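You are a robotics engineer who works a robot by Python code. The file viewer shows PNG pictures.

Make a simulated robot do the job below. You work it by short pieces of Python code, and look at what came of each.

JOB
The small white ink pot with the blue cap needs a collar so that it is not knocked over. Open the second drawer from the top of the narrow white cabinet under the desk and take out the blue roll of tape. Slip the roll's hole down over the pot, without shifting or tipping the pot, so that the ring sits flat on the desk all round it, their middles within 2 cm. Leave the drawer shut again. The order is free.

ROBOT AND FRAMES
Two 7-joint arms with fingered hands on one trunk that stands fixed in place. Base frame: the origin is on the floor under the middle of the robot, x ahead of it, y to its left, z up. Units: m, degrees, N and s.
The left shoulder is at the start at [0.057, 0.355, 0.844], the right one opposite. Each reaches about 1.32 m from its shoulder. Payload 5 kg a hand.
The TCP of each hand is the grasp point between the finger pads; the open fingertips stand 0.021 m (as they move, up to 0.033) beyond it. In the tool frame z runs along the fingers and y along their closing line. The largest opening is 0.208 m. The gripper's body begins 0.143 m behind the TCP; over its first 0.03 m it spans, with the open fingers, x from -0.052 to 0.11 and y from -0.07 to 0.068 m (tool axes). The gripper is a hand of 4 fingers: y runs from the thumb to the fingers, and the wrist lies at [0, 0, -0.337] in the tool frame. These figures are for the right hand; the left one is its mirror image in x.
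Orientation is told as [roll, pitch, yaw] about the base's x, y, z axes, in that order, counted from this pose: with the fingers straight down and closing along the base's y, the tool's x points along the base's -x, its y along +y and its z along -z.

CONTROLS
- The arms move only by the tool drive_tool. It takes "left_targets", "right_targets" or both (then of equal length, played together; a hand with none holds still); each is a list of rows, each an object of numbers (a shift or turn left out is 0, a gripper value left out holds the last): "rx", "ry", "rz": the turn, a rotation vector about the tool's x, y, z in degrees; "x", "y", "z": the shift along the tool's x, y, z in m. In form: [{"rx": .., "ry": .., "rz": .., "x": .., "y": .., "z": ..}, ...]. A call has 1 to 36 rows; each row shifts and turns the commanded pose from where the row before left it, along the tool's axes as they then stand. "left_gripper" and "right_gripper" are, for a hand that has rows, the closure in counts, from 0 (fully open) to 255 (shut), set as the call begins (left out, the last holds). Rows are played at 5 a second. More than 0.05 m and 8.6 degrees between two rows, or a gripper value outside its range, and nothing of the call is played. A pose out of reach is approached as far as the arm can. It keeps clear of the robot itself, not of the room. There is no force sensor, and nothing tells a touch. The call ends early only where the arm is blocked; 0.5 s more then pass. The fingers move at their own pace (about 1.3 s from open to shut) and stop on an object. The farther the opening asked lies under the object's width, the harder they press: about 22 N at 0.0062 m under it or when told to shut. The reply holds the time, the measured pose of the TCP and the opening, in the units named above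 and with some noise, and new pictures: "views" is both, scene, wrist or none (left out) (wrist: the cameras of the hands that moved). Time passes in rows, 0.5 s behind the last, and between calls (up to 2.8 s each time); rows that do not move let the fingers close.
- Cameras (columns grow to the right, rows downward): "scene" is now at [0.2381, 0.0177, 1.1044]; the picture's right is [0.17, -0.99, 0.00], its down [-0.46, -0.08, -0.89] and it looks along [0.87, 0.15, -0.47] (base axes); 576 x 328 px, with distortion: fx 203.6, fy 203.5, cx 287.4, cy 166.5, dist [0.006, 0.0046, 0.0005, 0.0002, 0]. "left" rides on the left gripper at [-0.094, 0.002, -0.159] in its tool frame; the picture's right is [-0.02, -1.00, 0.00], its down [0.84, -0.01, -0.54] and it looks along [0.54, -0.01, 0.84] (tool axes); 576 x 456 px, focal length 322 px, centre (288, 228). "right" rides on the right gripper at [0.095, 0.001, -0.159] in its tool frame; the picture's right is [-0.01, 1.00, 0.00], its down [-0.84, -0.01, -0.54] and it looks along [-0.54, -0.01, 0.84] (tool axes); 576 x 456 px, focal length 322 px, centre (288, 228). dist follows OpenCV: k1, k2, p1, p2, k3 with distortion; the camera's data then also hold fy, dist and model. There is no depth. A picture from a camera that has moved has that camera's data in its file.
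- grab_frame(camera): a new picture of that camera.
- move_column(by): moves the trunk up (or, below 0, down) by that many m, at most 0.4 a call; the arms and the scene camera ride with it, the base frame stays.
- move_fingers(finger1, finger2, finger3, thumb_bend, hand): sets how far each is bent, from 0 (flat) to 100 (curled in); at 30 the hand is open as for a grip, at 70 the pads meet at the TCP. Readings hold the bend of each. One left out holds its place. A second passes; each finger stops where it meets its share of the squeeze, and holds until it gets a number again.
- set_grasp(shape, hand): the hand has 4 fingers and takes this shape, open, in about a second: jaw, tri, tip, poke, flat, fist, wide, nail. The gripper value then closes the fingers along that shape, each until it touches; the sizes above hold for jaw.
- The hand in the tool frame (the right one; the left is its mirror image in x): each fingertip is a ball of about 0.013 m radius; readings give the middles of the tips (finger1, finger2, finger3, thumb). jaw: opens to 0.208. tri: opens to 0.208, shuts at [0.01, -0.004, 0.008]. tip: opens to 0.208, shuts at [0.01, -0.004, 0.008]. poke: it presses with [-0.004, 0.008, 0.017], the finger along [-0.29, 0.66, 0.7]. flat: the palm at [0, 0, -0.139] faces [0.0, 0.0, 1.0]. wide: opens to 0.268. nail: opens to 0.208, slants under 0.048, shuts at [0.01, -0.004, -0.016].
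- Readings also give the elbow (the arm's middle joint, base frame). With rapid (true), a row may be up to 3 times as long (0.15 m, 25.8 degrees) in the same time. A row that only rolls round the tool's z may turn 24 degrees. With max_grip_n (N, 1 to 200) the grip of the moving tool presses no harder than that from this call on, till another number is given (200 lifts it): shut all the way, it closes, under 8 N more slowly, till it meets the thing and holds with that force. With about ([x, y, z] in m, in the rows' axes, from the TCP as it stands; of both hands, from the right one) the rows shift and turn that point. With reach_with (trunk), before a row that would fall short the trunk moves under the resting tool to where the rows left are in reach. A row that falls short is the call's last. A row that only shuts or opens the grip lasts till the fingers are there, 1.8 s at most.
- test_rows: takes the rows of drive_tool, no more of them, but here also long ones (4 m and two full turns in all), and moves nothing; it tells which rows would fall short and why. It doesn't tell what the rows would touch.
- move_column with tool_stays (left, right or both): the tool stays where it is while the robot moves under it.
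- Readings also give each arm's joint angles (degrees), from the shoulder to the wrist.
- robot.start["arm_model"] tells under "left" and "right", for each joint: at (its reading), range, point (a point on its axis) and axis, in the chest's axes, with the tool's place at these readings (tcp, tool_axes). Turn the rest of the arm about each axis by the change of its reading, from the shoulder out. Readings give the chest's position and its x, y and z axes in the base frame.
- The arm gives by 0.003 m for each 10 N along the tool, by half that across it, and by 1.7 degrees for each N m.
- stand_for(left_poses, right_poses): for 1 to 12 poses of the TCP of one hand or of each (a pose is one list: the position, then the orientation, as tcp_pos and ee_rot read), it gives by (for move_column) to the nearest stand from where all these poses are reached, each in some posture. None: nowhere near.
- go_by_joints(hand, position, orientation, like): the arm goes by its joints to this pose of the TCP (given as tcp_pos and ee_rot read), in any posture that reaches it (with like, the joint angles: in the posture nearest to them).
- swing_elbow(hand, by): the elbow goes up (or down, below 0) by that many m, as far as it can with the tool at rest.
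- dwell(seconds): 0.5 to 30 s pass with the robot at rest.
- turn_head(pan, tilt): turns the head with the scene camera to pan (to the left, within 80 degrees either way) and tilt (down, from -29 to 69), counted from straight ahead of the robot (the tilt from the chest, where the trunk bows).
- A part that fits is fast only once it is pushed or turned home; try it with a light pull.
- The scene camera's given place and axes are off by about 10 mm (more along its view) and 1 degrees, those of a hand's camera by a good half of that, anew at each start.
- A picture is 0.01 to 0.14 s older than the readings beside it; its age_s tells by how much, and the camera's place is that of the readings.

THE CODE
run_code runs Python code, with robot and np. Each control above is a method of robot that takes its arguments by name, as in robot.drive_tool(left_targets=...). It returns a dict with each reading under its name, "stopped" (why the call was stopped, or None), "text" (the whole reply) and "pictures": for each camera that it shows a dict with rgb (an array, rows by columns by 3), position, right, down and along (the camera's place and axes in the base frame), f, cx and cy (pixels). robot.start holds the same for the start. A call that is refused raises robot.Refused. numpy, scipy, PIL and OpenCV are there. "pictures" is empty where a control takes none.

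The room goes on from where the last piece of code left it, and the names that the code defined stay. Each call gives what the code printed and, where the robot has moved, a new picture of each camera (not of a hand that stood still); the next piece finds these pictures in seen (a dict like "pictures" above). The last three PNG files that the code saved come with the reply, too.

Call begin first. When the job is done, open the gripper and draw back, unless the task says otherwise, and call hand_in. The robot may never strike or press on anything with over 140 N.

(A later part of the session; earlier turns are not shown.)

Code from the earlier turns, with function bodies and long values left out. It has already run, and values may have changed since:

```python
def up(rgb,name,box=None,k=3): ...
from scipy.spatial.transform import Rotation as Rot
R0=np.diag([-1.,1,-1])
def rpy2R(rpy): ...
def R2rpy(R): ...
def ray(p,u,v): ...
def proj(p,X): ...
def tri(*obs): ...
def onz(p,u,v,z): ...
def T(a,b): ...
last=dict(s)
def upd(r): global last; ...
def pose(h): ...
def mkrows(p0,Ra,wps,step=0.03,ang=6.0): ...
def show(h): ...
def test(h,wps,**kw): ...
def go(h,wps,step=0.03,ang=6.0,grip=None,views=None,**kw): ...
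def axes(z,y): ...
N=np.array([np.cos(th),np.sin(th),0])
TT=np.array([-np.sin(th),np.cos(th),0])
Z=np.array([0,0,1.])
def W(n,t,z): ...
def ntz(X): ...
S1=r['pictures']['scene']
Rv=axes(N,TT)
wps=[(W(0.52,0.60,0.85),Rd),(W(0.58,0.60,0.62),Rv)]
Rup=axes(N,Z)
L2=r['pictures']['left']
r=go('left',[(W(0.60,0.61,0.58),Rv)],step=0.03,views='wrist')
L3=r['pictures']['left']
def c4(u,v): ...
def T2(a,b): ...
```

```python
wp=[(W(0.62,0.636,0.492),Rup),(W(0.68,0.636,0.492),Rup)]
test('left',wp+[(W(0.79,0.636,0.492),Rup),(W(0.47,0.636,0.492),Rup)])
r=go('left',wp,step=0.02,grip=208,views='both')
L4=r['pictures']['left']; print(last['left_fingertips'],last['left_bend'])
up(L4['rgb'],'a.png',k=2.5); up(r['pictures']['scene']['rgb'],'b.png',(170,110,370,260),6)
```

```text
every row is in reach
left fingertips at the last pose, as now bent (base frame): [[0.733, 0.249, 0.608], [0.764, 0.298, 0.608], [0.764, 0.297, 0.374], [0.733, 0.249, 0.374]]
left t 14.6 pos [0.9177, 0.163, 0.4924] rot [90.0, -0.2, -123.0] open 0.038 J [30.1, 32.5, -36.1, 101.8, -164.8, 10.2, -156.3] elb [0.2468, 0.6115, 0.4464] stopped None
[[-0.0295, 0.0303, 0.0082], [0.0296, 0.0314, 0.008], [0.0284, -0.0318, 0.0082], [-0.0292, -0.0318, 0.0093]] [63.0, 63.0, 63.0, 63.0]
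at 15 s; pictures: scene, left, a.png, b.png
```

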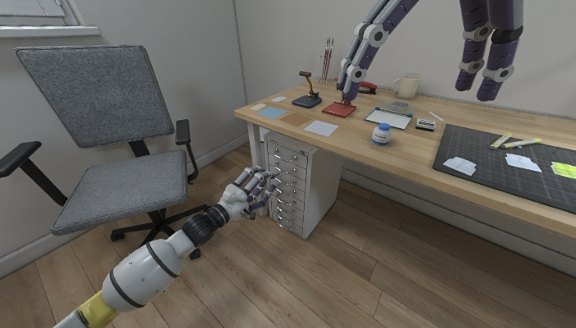

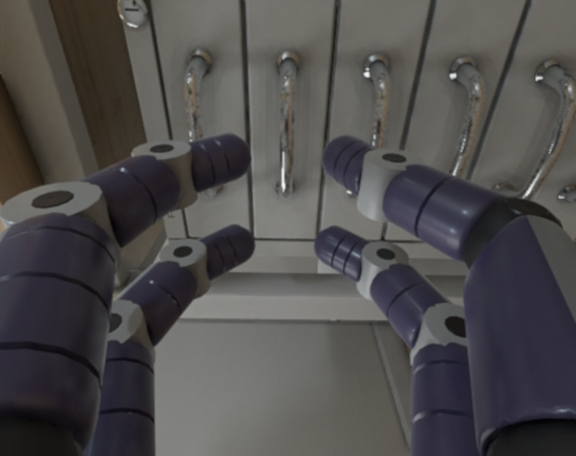

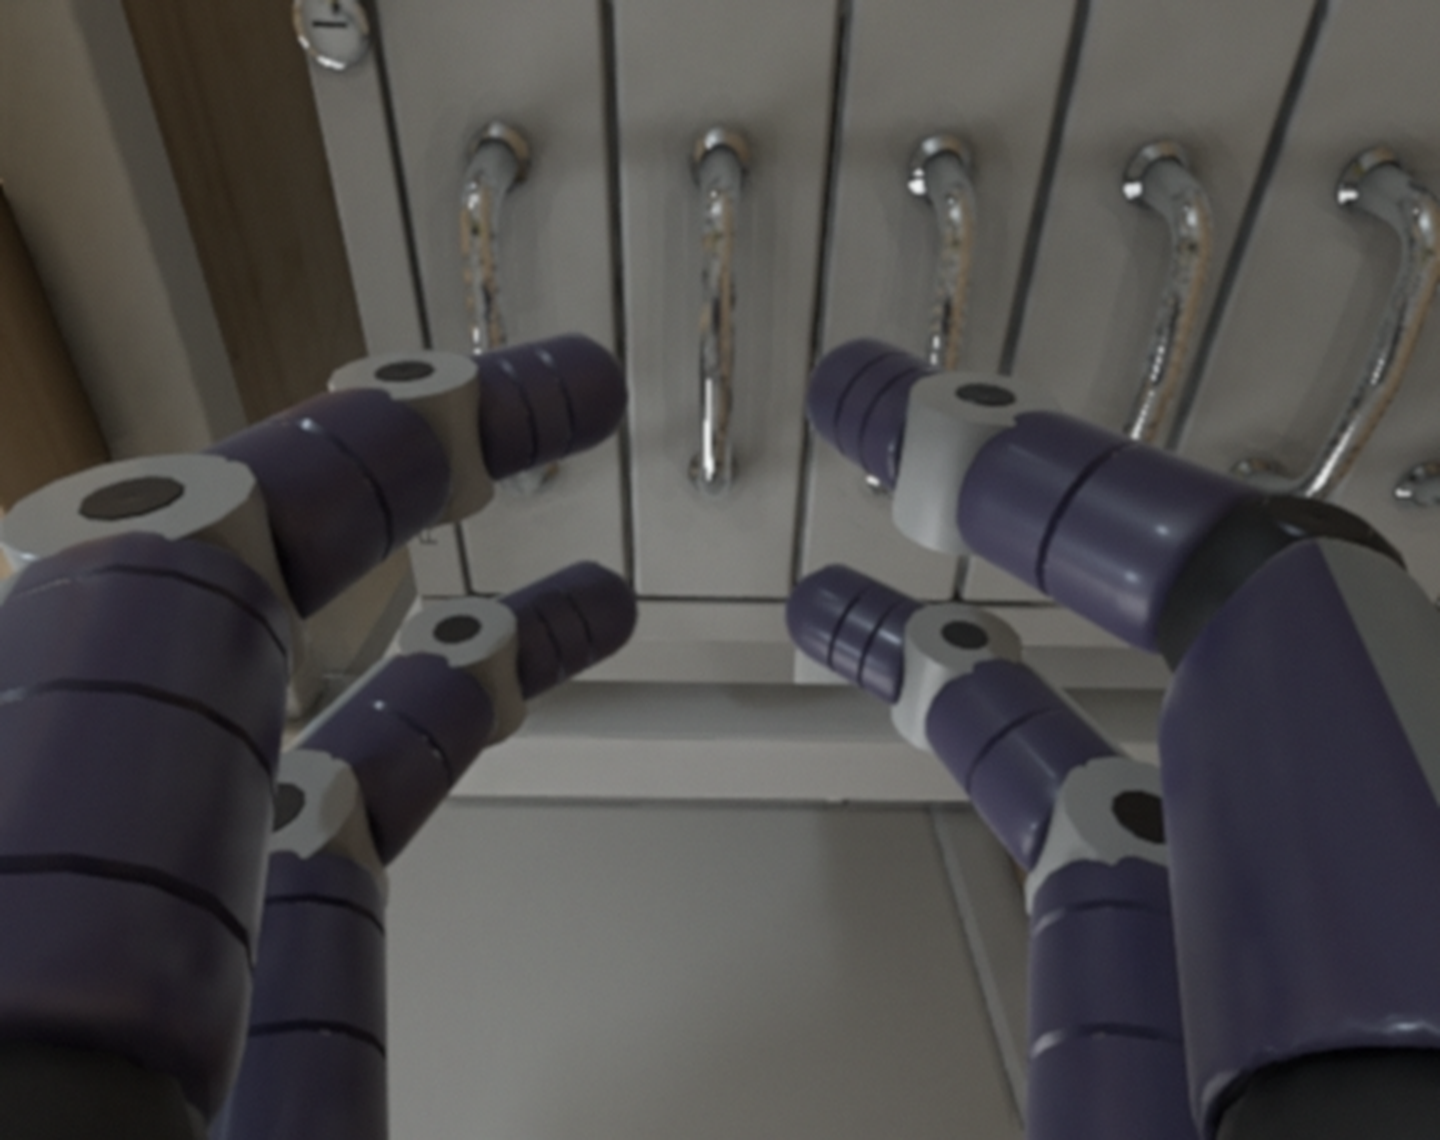

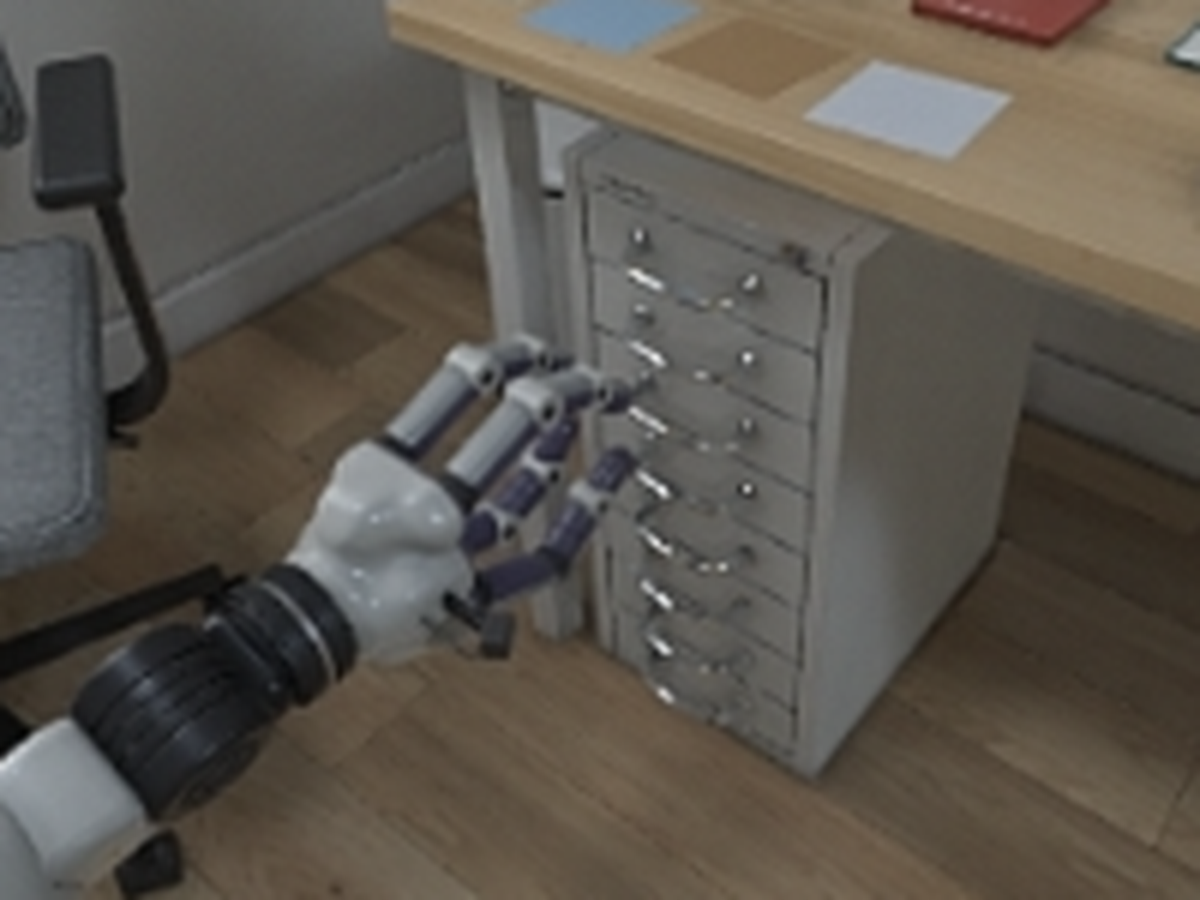

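```python
def ck(u,v,k=2.5,o=(0,0)): return (o[0]+(u+0.5)/k-0.5,o[1]+(v+0.5)/k-0.5)
for nm,a,b,c in [('footR',(659,775),(686,752),(721,155)),('footL',(368,776),(335,750),(713,472)),('d2TL',(193,700),(126,650),(634,598)),('d2BL',(229,848),(165,853),(795,600)),('lock',(790,495),(838,370),(331,24))]:
    X,e=tri((L2,*c4(*a)),(L3,*c4(*b)),(L4,*ck(*c))); print(nm,ntz(X),e)
p,R=pose('left')
def ontool(pic,u,v,ax,val,p,R):
    o,d=ray(pic,u,v); o=R.T@(o-p); d=R.T@d; return o+d*(val-o[ax])/d[ax]
for nm,(u,v) in dict(j3=(405,372),j3o=(328,385),j2=(130,498),t3=(985,395),t3o=(1060,400)).items(): print(nm,ontool(L4,*ck(u,v),0,-0.043,p,R))
for f in last['left_fingertips']: print(proj(L4,p+R@np.array(f))*2.5)
```

```text
footR [0.8309 0.5761 0.4936] [0.0048, 0.0005, 0.0051]
footL [0.8273 0.6917 0.4945] [0.0028, 0.0001, 0.0028]
d2TL [0.8249 0.7531 0.5296] [0.0013, 0.001, 0.0015]
d2BL [0.8264 0.7537 0.4558] [0.0016, 0.0009, 0.0015]
lock [0.8215 0.541  0.6144] [0.0034, 0.0009, 0.0044]
j3 [-0.043   0.0606 -0.0118]
j3o [-0.043   0.0718 -0.0194]
j2 [-0.043   0.0799 -0.0635]
t3 [-0.043  -0.0464 -0.0188]
t3o [-0.043  -0.0593 -0.0207]
[586.6126 403.9092]
[598.6626 623.6562]
[844.7664 622.9757]
[870.6229 408.192 ]
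at 15 s; pictures: none, as the robot has not moved
```

```python
r=go('left',[(W(0.755,0.635,0.4925),Rup)],step=0.015,grip=227,views='wrist')
L5=r['pictures']['left']; print(last['left_fingertips'],last['left_bend'])
up(L5['rgb'],'a.png',k=2.5)
```

```text
left t 16.1 pos [0.9787, 0.1219, 0.4903] rot [90.0, 0.1, -123.1] open 0.023 J [37.4, 27.4, -40.2, 92.4, -164.6, 9.0, -157.0] elb [0.3059, 0.5699, 0.4511] stopped None
[[-0.029, 0.0241, 0.0078], [0.0291, 0.0234, 0.0077], [0.0289, -0.0243, 0.0078], [-0.0288, -0.0244, 0.0081]] [66.0, 66.0, 66.0, 66.0]
at 16 s; pictures: scene, left, a.png
```

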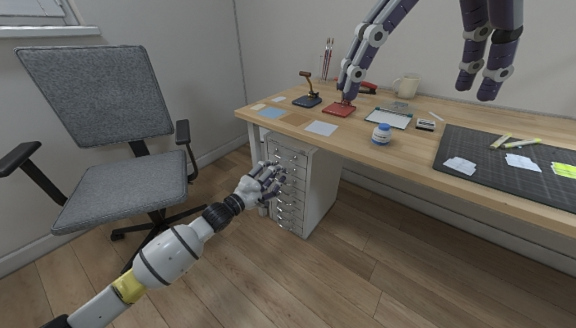

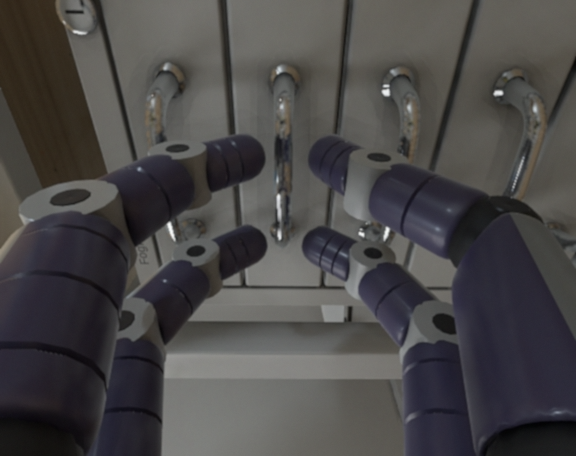

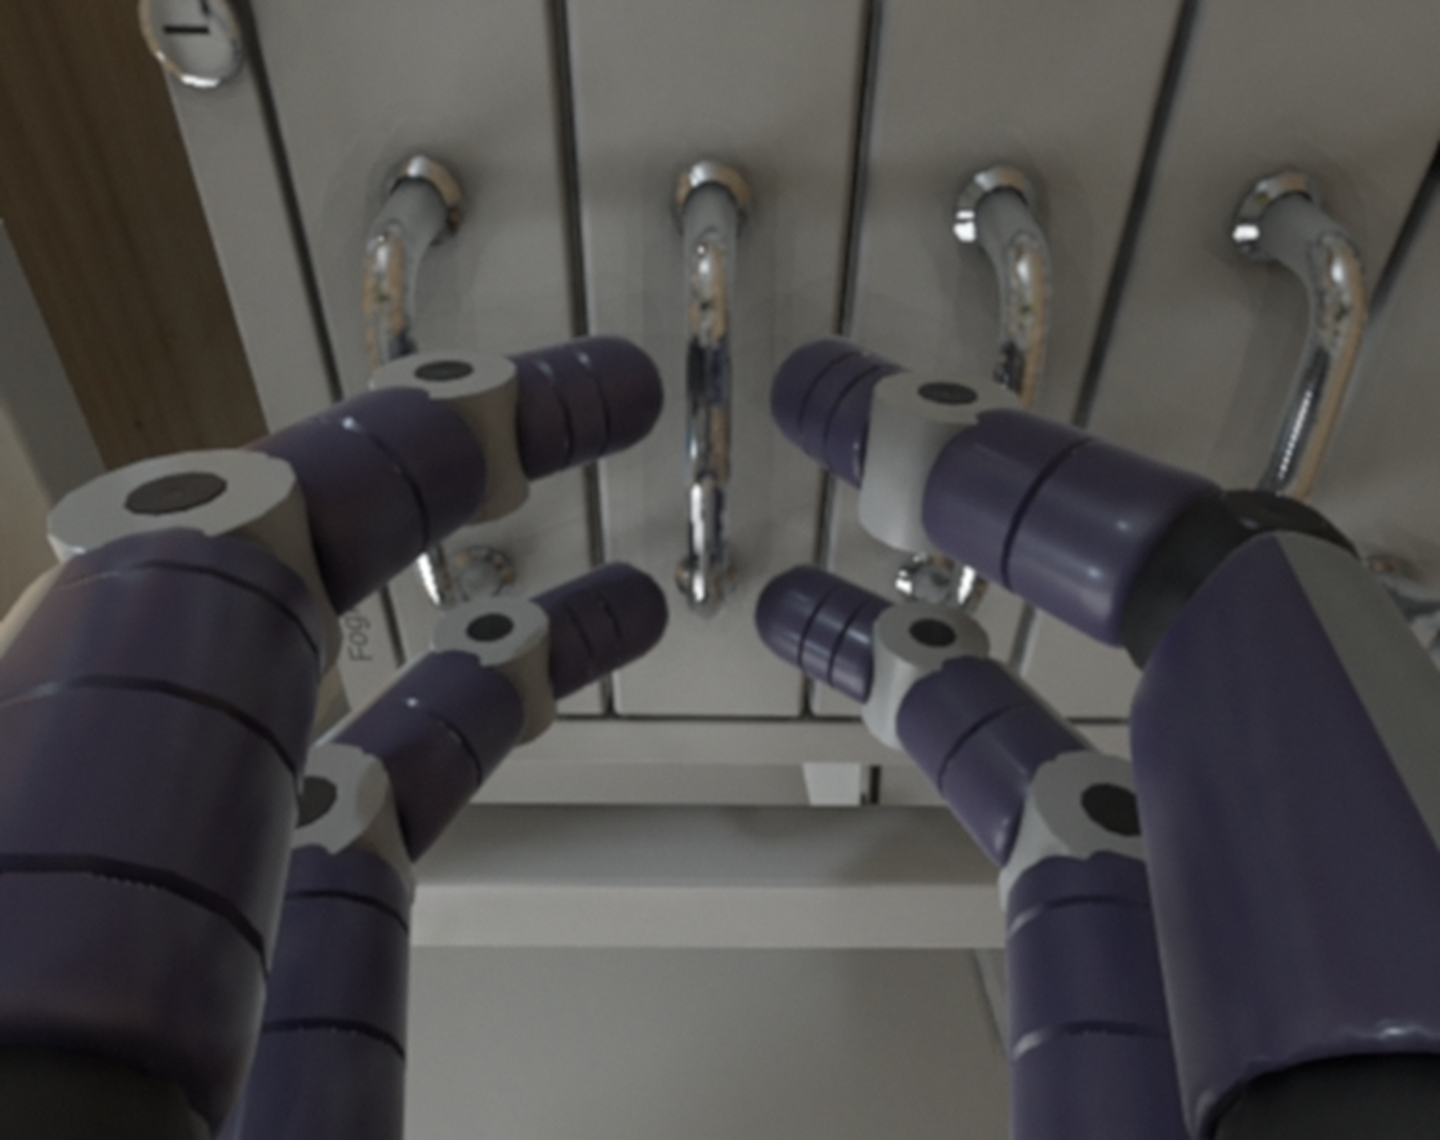

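```python
from scipy.optimize import least_squares
def corr(p,c):
    Rc=np.column_stack([p['right'],p['down'],p['along']])
    U,_,Vt=np.linalg.svd(Rc);Rc=U@Vt
    q=dict(p); R2=Rc@Rot.from_rotvec(c[:3]).as_matrix()
    q['position']=np.array(p['position'])+Rc@c[3:6]; q['right'],q['down'],q['along']=R2.T
    return q
def ba(tracks,sig=0.6,extra=None):
    X0=np.array([tri(*t)[0] for t in tracks])
    def f(x):
        c=x[:6];X=x[6:].reshape(-1,3);res=[c[:3]/np.radians(0.6),c[3:]/0.005]
        for t,P in zip(tracks,X):
            for p,u,v in t: res.append((proj(corr(p,c),P)-[u,v])/sig)
        if extra:
            for p,u,v,P,sg in extra: res.append((proj(corr(p,c),P)-[u,v])/sg)
        return np.concatenate(res)
    o=least_squares(f,np.r_[np.zeros(6),X0.ravel()],loss='soft_l1',x_scale=0.01)
    print('rms',np.sqrt(np.mean(o.fun[6:]**2))*sig,'rot',np.degrees(o.x[:3]),'tr',o.x[3:6])
    return o.x[:6],o.x[6:].reshape(-1,3)
names=[];tracks=[]
for nm,a,b,c,d in [('footR',(659,775),(686,752),(721,155),(712,196)),('footL',(368,776),(335,750),(713,472),(706,575)),('d2TL',(193,700),(126,650),(634,598),(609,714)),('d2BL',(229,848),(165,853),(795,600),(807,716)),('lock',(790,495),(838,370),(331,24),(188,30)),
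  ('d1TL',(146,519),(78,400),(469,596),None),('d3BL',(259,968),(196,1023),(958,600),None),('d1TR',(866,522),(927,414),None,None),('d2TR',(832,697),(888,654),None,None),('d2BR',(804,843),(857,853),None,None),('foot1R',(668,612),(699,523),(501,152),(425,195)),('foot3R',(650,910),(673,938),(941,168),(997,205))]:
    t=[(L2,*c4(*a)),(L3,*c4(*b))]
    if c: t.append((L4,*ck(*c)))
    if d: t.append((L5,*ck(*d)))
    names.append(nm);tracks.append(t)
p,R=pose('left'); ft=[p+R@np.array(f) for f in last['left_fingertips']]
extra=[(L5,*ck(604,395),ft[0],1.5),(L5,*ck(620,611),ft[1],1.5),(L5,*ck(803,612),ft[2],1.5),(L5,*ck(830,397),ft[3],1.5)]
cL,X=ba(tracks,extra=extra)
for n_,x in zip(names,X): print(n_,ntz(x))
print('h2 mid',ntz(tri((corr(L2,cL),*c4(515,848)),(corr(L3,cL),*c4(515,817)))[0]))
for pic,a,b in ((L2,c4(515,848),0),(L3,c4(515,817),0)): print(ntz(onz(corr(pic,cL),*a,X[0][2])))
for uv in ((0,62),(1199,75)): print('desk edge',ntz(onz(corr(L2,cL),*c4(*uv),0.72)))
```

```text
rms 0.6194568091730365 rot [-0.6138  0.9622 -1.3785] tr [-0.0016  0.0011 -0.004 ]
footR [0.8198 0.5728 0.4944]
footL [0.8149 0.6872 0.4922]
d2TL [0.8117 0.7478 0.5254]
d2BL [0.8123 0.7465 0.453 ]
lock [0.8132 0.5422 0.6146]
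d1TL [0.811  0.75   0.5975]
d3BL [0.8146 0.7451 0.3791]
d1TR [0.8225 0.5137 0.602 ]
d2TR [0.8267 0.5116 0.5285]
d2BR [0.8258 0.5103 0.4558]
foot1R [0.8193 0.5755 0.5682]
foot3R [0.8201 0.5723 0.42  ]
h2 mid [0.7778 0.6277 0.4912]
[0.7743 0.6291 0.4944]
[0.7721 0.6259 0.4944]
desk edge [0.8316 0.7692 0.72  ]
desk edge [0.8846 0.4265 0.72  ]
at 16 s; pictures: none, as the robot has not moved
```

```python
r=go('left',[(W(0.760,0.632,0.4925),Rup),(W(0.785,0.632,0.4925),Rup)],step=0.008,views='wrist')
up(r['pictures']['left']['rgb'],'a.png',k=2)
r=upd(robot.drive_tool(left_targets=[{},{},{}],left_gripper=255,views='wrist')); show('left'); print(last['left_fingertips'])
up(r['pictures']['left']['rgb'],'b.png',k=2)
```

```text
left t 18.1 pos [1.0028, 0.1042, 0.4919] rot [89.9, 0.0, -123.1] open 0.0232 J [40.2, 25.2, -41.6, 88.7, -164.4, 8.7, -157.2] elb [0.3279, 0.5488, 0.4576] stopped None
left t 20.0 pos [1.003, 0.1008, 0.4923] rot [89.9, 0.2, -123.4] open 0.0001 J [40.4, 25.1, -41.8, 88.5, -164.4, 8.5, -157.2] elb [0.3288, 0.5513, 0.4602] stopped None
[[-0.0292, 0.0077, 0.0064], [0.029, 0.0037, 0.0056], [0.0284, -0.0031, 0.0048], [-0.029, -0.008, 0.0081]]
at 20 s; pictures: scene, left, a.png, b.png
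```

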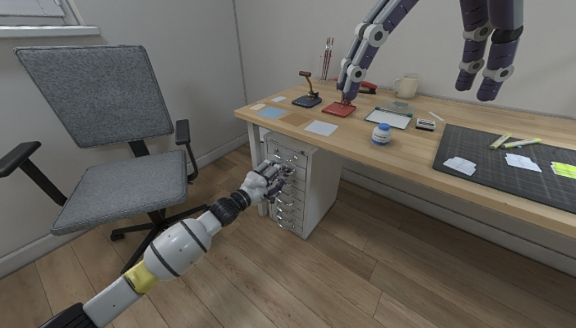

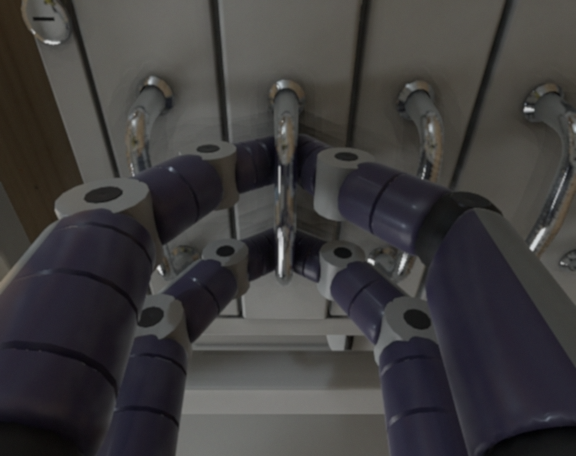

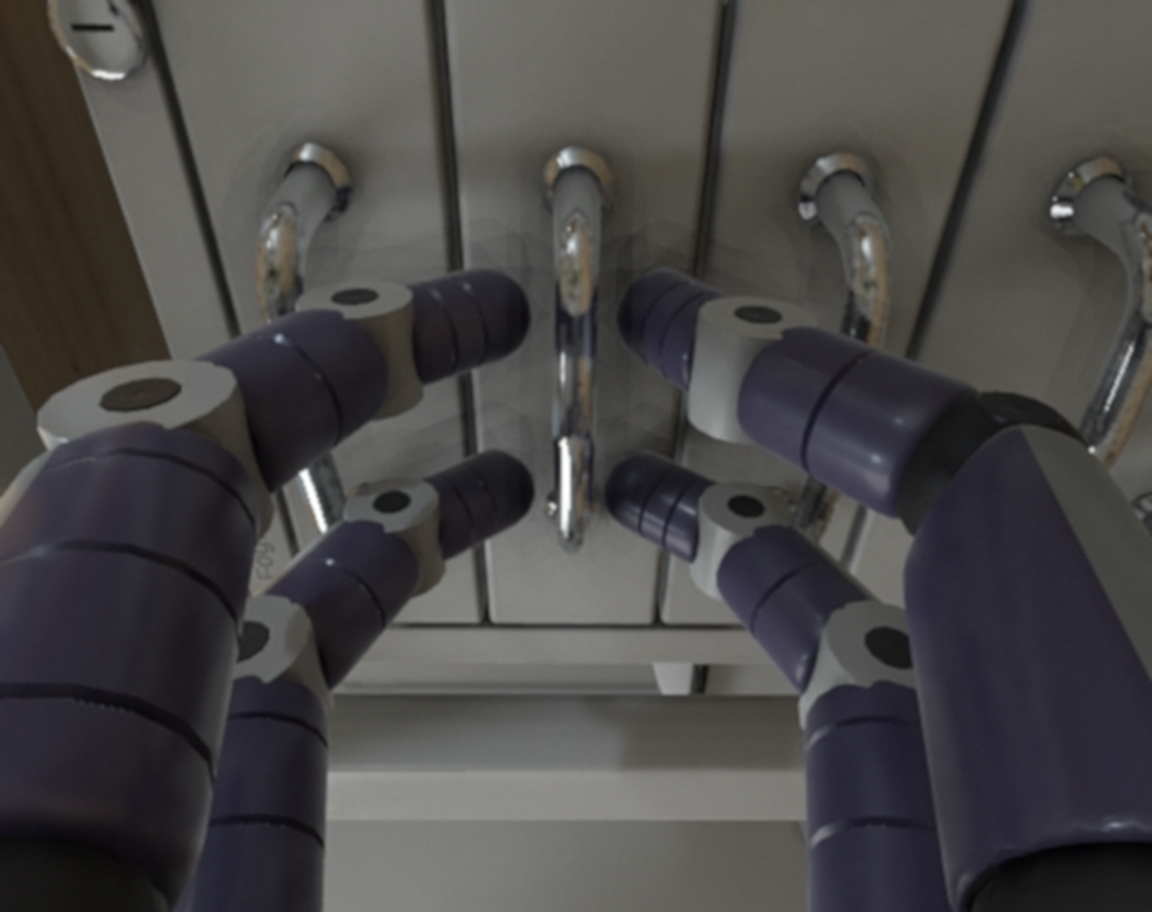

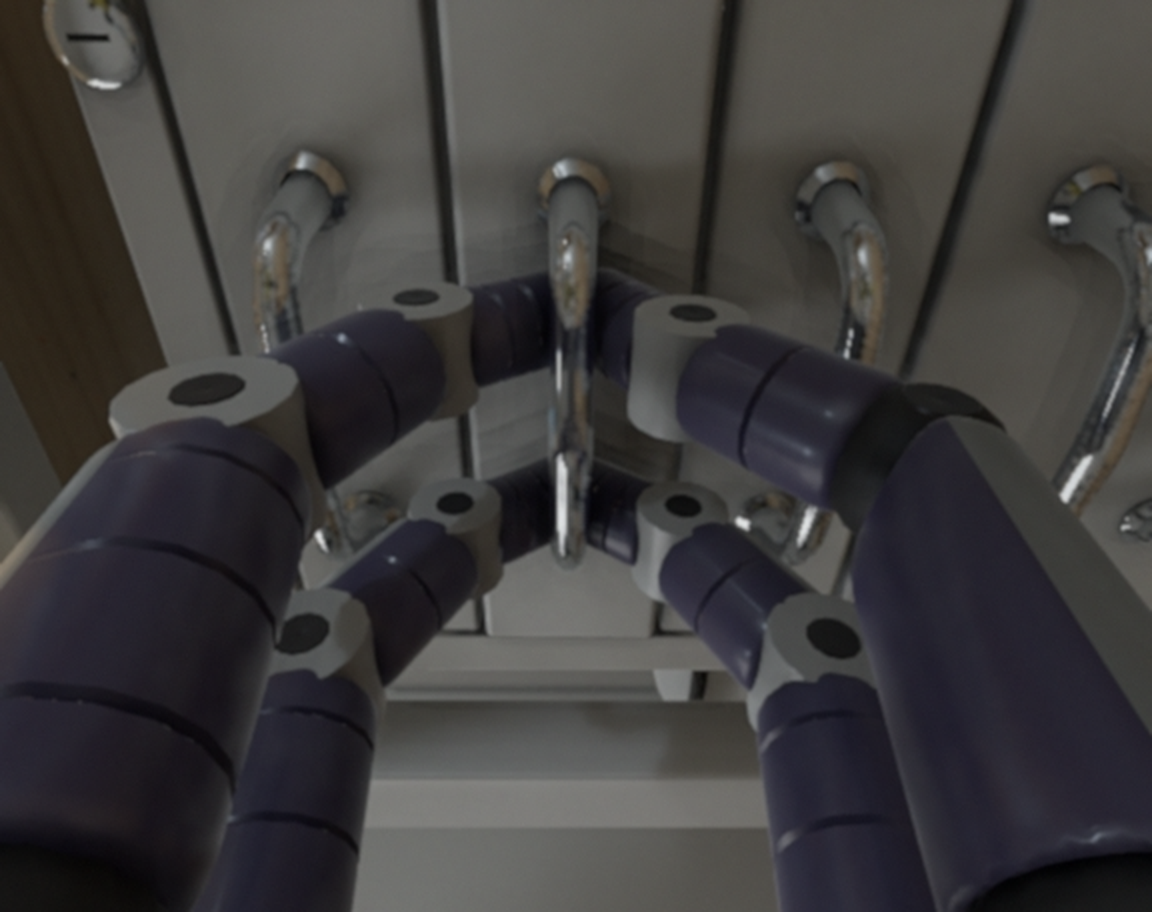

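```python
r=go('left',[(W(0.725,0.630,0.4925),Rup)],step=0.008,views='both')
print(ntz(np.array(last['left_tcp_pos'])),last['left_fingertips'])
up(r['pictures']['scene']['rgb'],'b.png',(170,110,370,260),6)
```

```text
left t 22.0 pos [0.9509, 0.1355, 0.492] rot [90.1, -0.2, -122.5] open 0.0001 J [33.2, 28.2, -37.0, 97.2, -165.3, 10.9, -157.8] elb [0.2728, 0.5816, 0.4404] stopped None
[0.7237 0.6315 0.492 ] [[-0.0288, 0.0078, 0.0061], [0.0289, 0.0114, 0.0083], [0.0288, -0.0081, 0.0068], [-0.029, -0.008, 0.0081]]
at 22 s; pictures: scene, left, b.png
```

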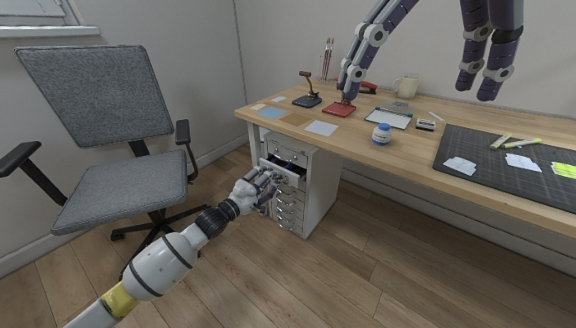

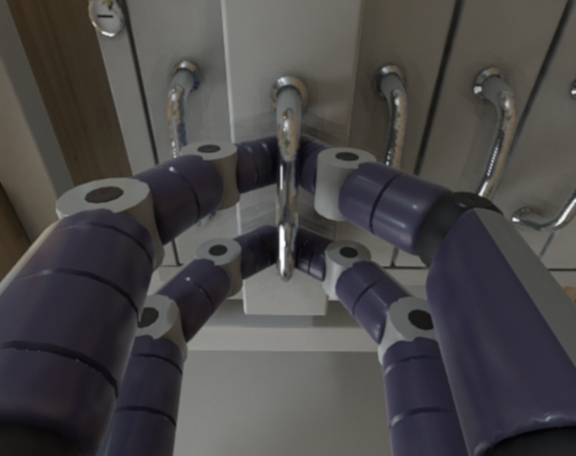

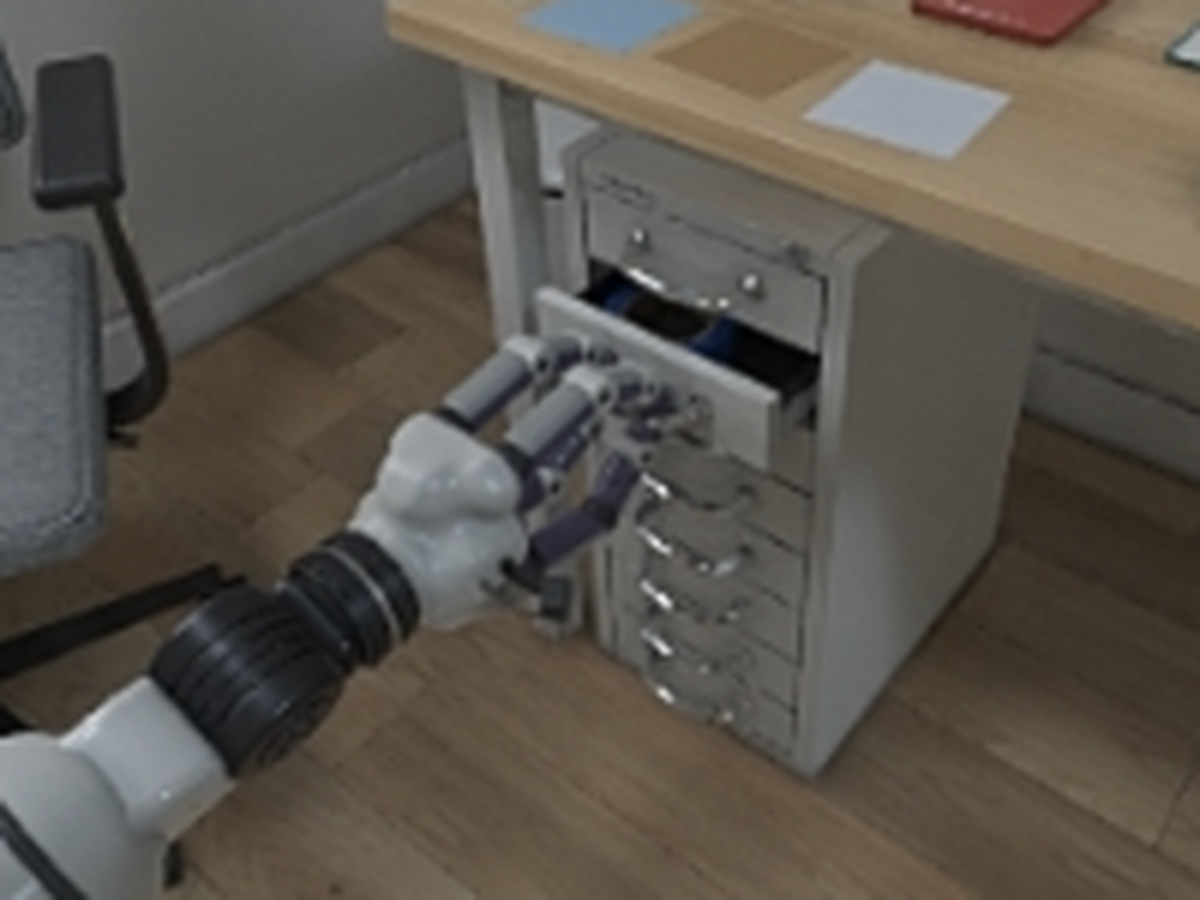

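```python
r=go('left',[(W(0.605,0.6305,0.4925),Rup)],step=0.01,views='both')
print(ntz(np.array(last['left_tcp_pos'])),last['left_fingertips'])
up(r['pictures']['scene']['rgb'],'b.png',(170,110,370,260),6)
```

```text
left t 24.8 pos [0.849, 0.1995, 0.4927] rot [89.9, 0.0, -122.7] open 0.0001 J [20.6, 36.6, -30.4, 110.9, -165.4, 10.9, -156.9] elb [0.1773, 0.6448, 0.4409] stopped None
[0.6034 0.6297 0.4927] [[-0.0288, 0.0078, 0.0061], [0.0289, 0.0114, 0.0083], [0.0288, -0.0081, 0.0068], [-0.03, -0.0088, 0.0075]]
at 25 s; pictures: scene, left, b.png
```

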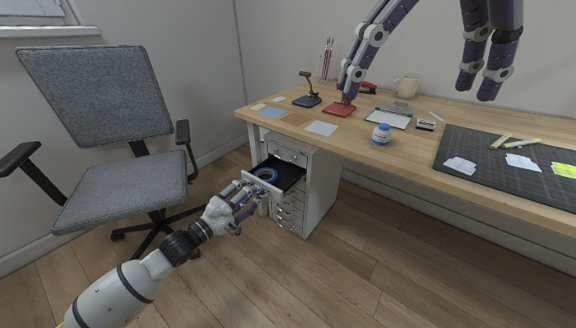

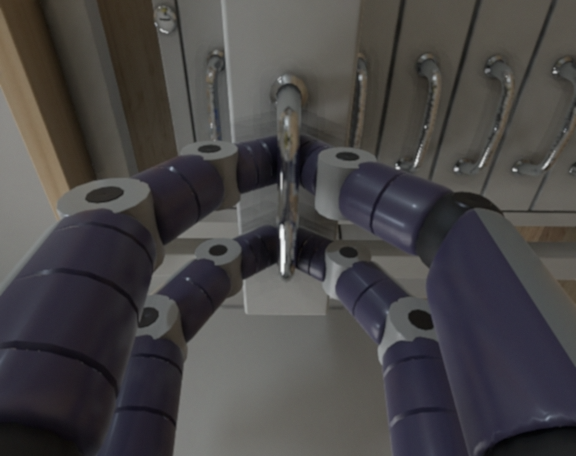

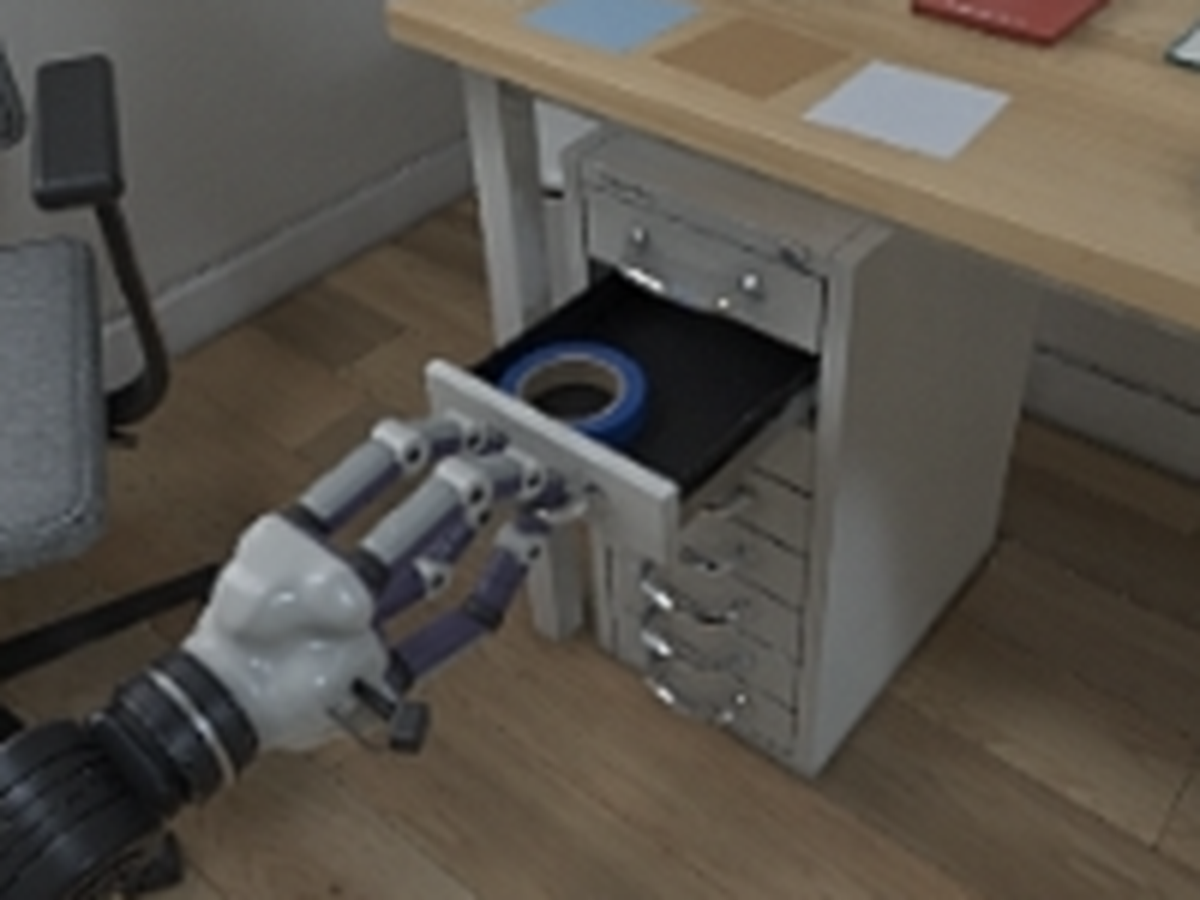

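```python
for n in (0.585,0.565,0.548,0.533,0.52):
    r=go('left',[(W(n,0.6305,0.4925),Rup)],step=0.007)
    q=ntz(np.array(last['left_tcp_pos'])); ft=np.array(last['left_fingertips']); print(n,q,ft[:,1])
    if q[0]-n>0.003 or (ft[1,1]-ft[2,1])>0.026 or (ft[0,1]-ft[3,1])>0.024: print('resistance'); break
r=robot.grab_frame(camera='scene'); S3=r['pictures']['scene']
up(S3['rgb'],'b.png',(170,110,370,260),6)
```

```text
left t 25.7 pos [0.8354, 0.2075, 0.4921] rot [90.1, 0.2, -122.9] open 0.0001 J [19.0, 38.1, -29.7, 112.3, -165.1, 10.1, -156.7] elb [0.164, 0.6548, 0.4451] stopped None
0.585 [0.5876 0.629  0.4921] [ 0.0078  0.0114 -0.0081 -0.0088]
left t 26.9 pos [0.8154, 0.2204, 0.4927] rot [90.1, 0.1, -123.0] open 0.0001 J [16.3, 39.8, -28.2, 114.5, -165.0, 9.6, -156.3] elb [0.1438, 0.6678, 0.4507] stopped None
0.565 [0.5638 0.6289 0.4927] [ 0.0078  0.0114 -0.0081 -0.0088]
left t 27.9 pos [0.8026, 0.2307, 0.4934] rot [90.1, -0.2, -123.1] open 0.0001 J [14.3, 41.0, -26.8, 115.9, -164.8, 8.9, -155.9] elb [0.1293, 0.6772, 0.4527] stopped None
0.548 [0.5475 0.6306 0.4934] [ 0.0078  0.0084 -0.0099 -0.0088]
left t 28.8 pos [0.7906, 0.2376, 0.4932] rot [90.2, -0.1, -123.2] open 0.0001 J [12.4, 41.9, -25.7, 117.1, -164.9, 8.5, -155.7] elb [0.116, 0.6839, 0.4587] stopped None
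0.533 [0.5336 0.6299 0.4932] [ 0.0078  0.0084 -0.0099 -0.0088]
left t 29.8 pos [0.7792, 0.2453, 0.4941] rot [89.7, -0.1, -123.1] open 0.0001 J [10.6, 42.9, -24.5, 118.5, -164.9, 8.4, -155.6] elb [0.1039, 0.6931, 0.4613] stopped None
0.52 [0.5199 0.6301 0.4941] [ 0.0078  0.0067 -0.0087 -0.0088]
at 30 s; pictures: scene, left, b.png
```

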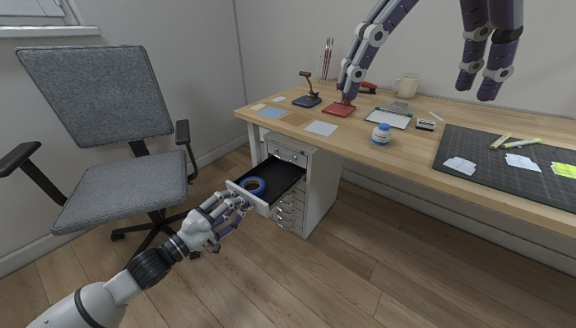

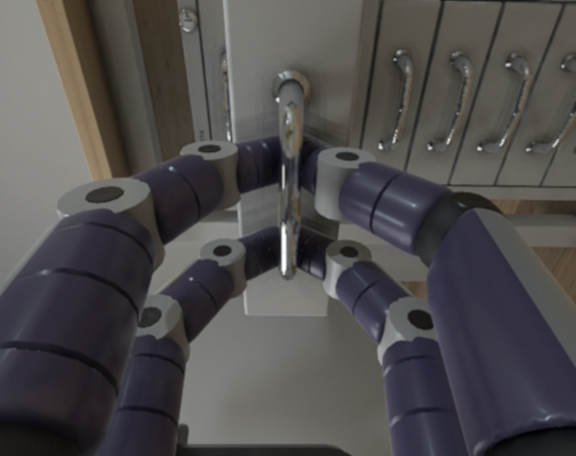

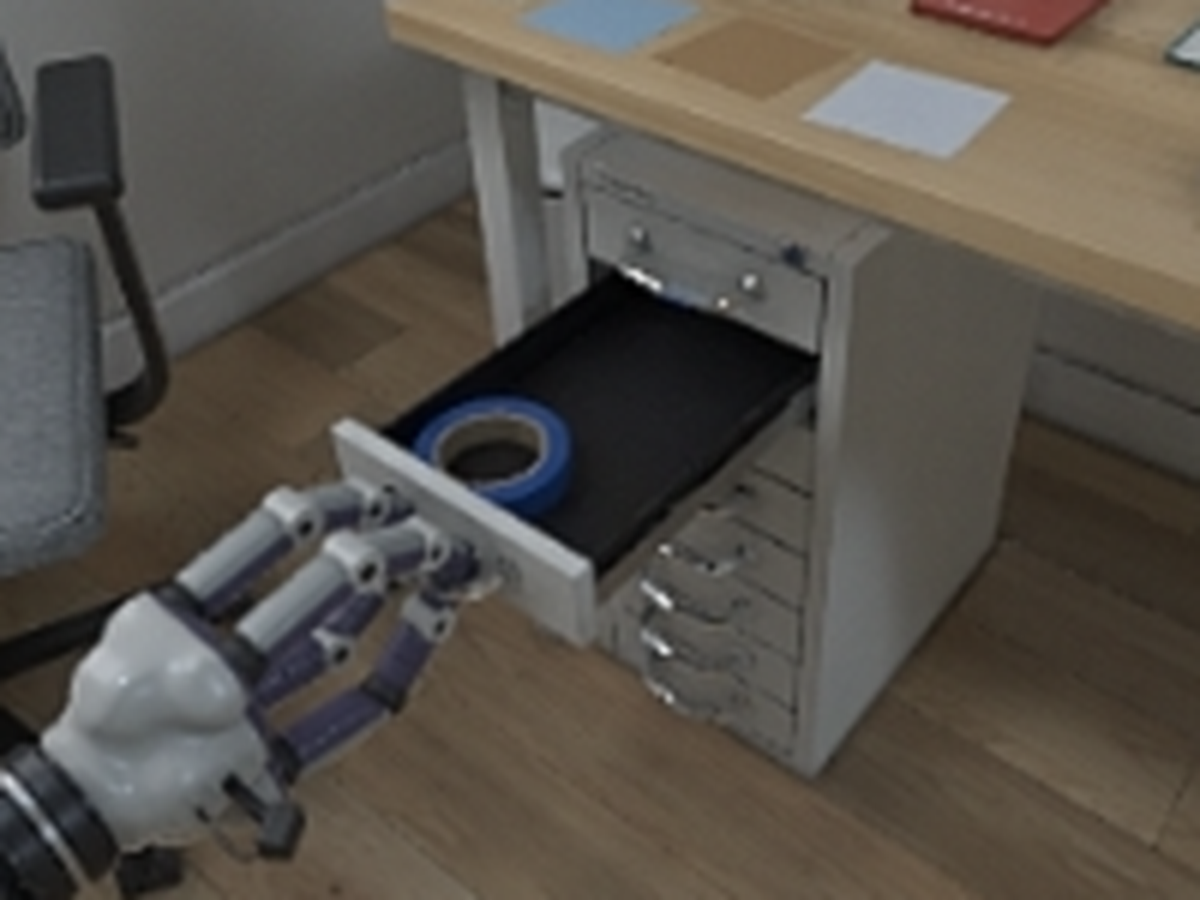

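```python
r=upd(robot.drive_tool(left_targets=[{},{}],left_gripper=205))
r=go('left',[(W(0.465,0.6305,0.4935),Rup)],step=0.012)
roll=onz(S3,*ck(493,447,6,(170,110)),0.49); print('roll',roll,ntz(roll))
pot=np.array([0.878,-0.256,0.74])
for h in ('left','right'):
    for yaw in (-123,-78,-33,12,57):
        ps=[list(roll)+[0,0,yaw],list(roll+[0,0,0.35])+[0,0,yaw],list(pot)+[0,0,yaw],list(pot+[0,0,0.13])+[0,0,yaw]]
        print(h,yaw,[robot.stand_for(**{h+'_poses':[p_]})['text'] for p_ in ps],robot.stand_for(**{h+'_poses':ps})['text'])
```

```text
left t 32.5 pos [0.7346, 0.2768, 0.4919] rot [89.6, 0.1, -122.9] open 0.0406 J [2.4, 46.0, -19.1, 122.5, -165.0, 6.2, -155.1] elb [0.0554, 0.7121, 0.4775] stopped None
roll [0.8597 0.2177 0.49  ] [0.6024 0.6508 0.49  ]
left -123 ['by: -0.1', 'by: 0.2', 'by: None', 'by: None'] by: None
left -78 ['by: -0.1', 'by: 0.2', 'by: None', 'by: None'] by: None
left -33 ['by: -0.1', 'by: 0.2', 'by: None', 'by: None'] by: None
left 12 ['by: -0.1', 'by: 0.2', 'by: None', 'by: None'] by: None
left 57 ['by: -0.1', 'by: 0.2', 'by: None', 'by: None'] by: None
right -123 ['by: None', 'by: None', 'by: 0.0', 'by: 0.3'] by: None
right -78 ['by: None', 'by: None', 'by: 0.0', 'by: 0.3'] by: None
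right -33 ['by: None', 'by: None', 'by: 0.0', 'by: 0.3'] by: None
right 12 ['by: None', 'by: None', 'by: 0.0', 'by: 0.3'] by: None
right 57 ['by: None', 'by: None', 'by: 0.0', 'by: 0.3'] by: None
at 33 s; pictures: scene, left
```

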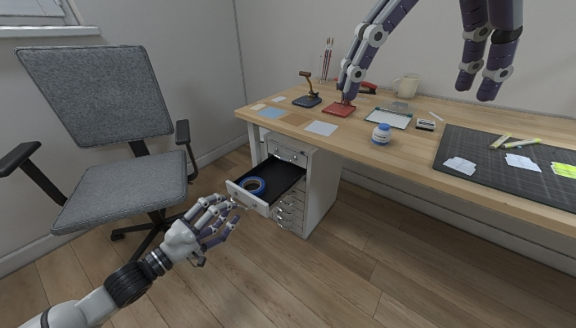

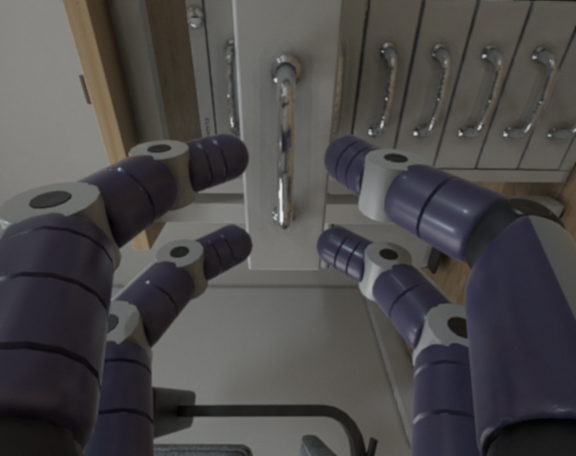

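```python
test('left',[(W(0.38,0.6305,0.50),Rup)])
r=go('left',[(W(0.38,0.6305,0.50),Rup)],step=0.02)
def Rt(yaw,tilt): return Rot.from_euler('z',yaw,degrees=True).as_matrix()@Rot.from_euler('y',-tilt,degrees=True).as_matrix()@R0
for tilt in (0,4,8,12,16):
    R=Rt(35,tilt)
    print(tilt,[robot.stand_for(right_poses=[list(roll+[0,0,dz])+list(R2rpy(R))])['text'] for dz in (-0.02,0.05,0.12,0.3)],
      [robot.stand_for(right_poses=[list(pot+[0,0,dz])+list(R2rpy(Rt(8,tilt)))])['text'] for dz in (0,0.06,0.12,0.18)])
```

```text
every row is in reach
left fingertips at the last pose, as now bent (base frame): [[0.652, 0.291, 0.533], [0.684, 0.34, 0.533], [0.684, 0.339, 0.467], [0.653, 0.289, 0.467]]
left t 34.0 pos [0.6608, 0.3209, 0.4989] rot [90.1, 0.1, -122.9] open 0.0406 J [-13.0, 49.9, -8.1, 128.6, -164.6, 0.7, -154.6] elb [-0.0314, 0.7416, 0.5221] stopped None
0 ['by: None', 'by: None', 'by: None', 'by: None'] ['by: 0.0', 'by: 0.0', 'by: 0.2', 'by: 0.3']
4 ['by: None', 'by: None', 'by: None', 'by: None'] ['by: 0.0', 'by: 0.1', 'by: 0.2', 'by: 0.3']
8 ['by: -0.2', 'by: -0.2', 'by: None', 'by: None'] ['by: 0.0', 'by: 0.1', 'by: 0.2', 'by: 0.3']
12 ['by: -0.2', 'by: -0.2', 'by: -0.1', 'by: None'] ['by: 0.0', 'by: 0.1', 'by: 0.2', 'by: 0.3']
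16 ['by: -0.2', 'by: -0.2', 'by: -0.1', 'by: 0.0'] ['by: 0.0', 'by: 0.0', 'by: 0.1', 'by: 0.2']
at 34 s; pictures: scene, left
```

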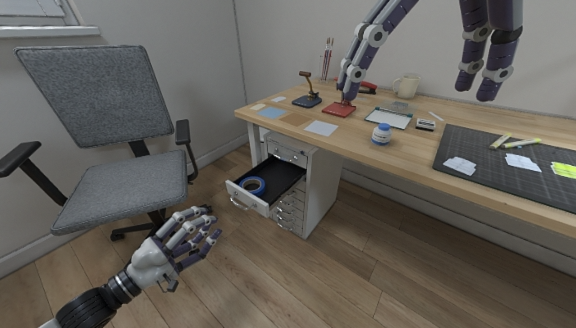

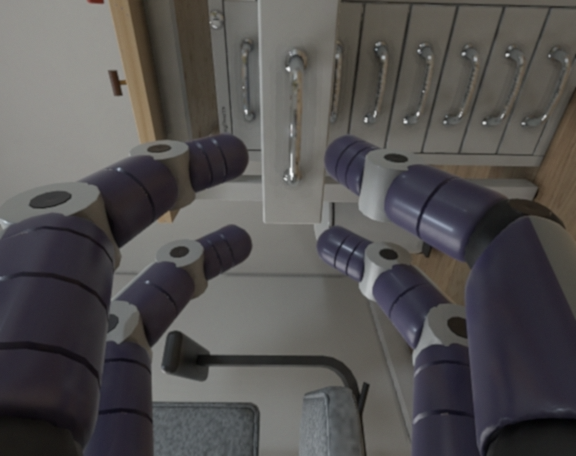

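```python
RV=[robot.grab_frame(camera='right')['pictures']['right']]
views=[([0.72,-0.27,0.90],Rt(4,5)),([0.74,-0.38,0.88],Rt(35,12)),([0.75,-0.16,0.88],Rt(-25,15)),([0.76,-0.25,0.84],Rt(5,25))]
test('right',views)
```

```text
every row is in reach
right fingertips at the last pose, as now bent (base frame): [[0.727, -0.136, 0.819], [0.779, -0.132, 0.843], [0.8, -0.363, 0.844], [0.747, -0.368, 0.82]]
at 34 s; pictures: scene
```

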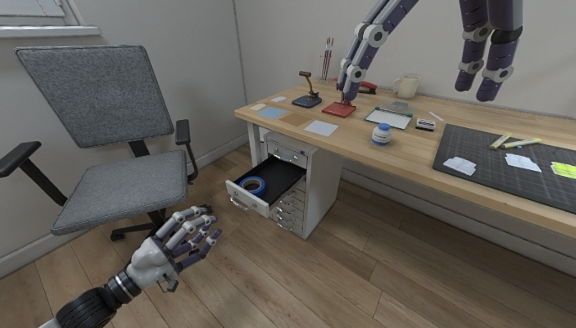

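```python
for v in views:
    go('right',[v],step=0.025); upd(robot.dwell(seconds=0.5))
    RV.append(robot.grab_frame(camera='right')['pictures']['right'])
im=np.vstack([np.hstack([RV[1]['rgb'],RV[2]['rgb']]),np.hstack([RV[3]['rgb'],RV[4]['rgb']])]); up(im,'a.png',k=1.4)
```

```text
right t 35.6 pos [0.7194, -0.2693, 0.8983] rot [0.0, -4.9, 4.2] open 0.2077 J [136.2, 35.9, -99.2, 89.4, -63.1, 100.4, 139.8] elb [0.4034, -0.6246, 1.1076] stopped None
right t 37.7 pos [0.7399, -0.3786, 0.8804] rot [0.4, -12.3, 35.3] open 0.2077 J [132.7, 49.6, -95.7, 93.3, -68.1, 96.7, 100.9] elb [0.3542, -0.7202, 1.0438] stopped None
right t 40.9 pos [0.7486, -0.1609, 0.878] rot [-0.1, -14.9, -24.8] open 0.2077 J [147.9, 20.3, -117.5, 89.5, -59.1, 84.5, 172.1] elb [0.388, -0.503, 1.2048] stopped None
right t 43.1 pos [0.761, -0.2482, 0.8399] rot [0.2, -25.1, 4.8] open 0.2077 J [147.8, 38.1, -117.6, 106.9, -73.5, 71.7, 147.2] elb [0.3446, -0.6471, 1.1549] stopped None
at 44 s; pictures: scene, right, a.png
```

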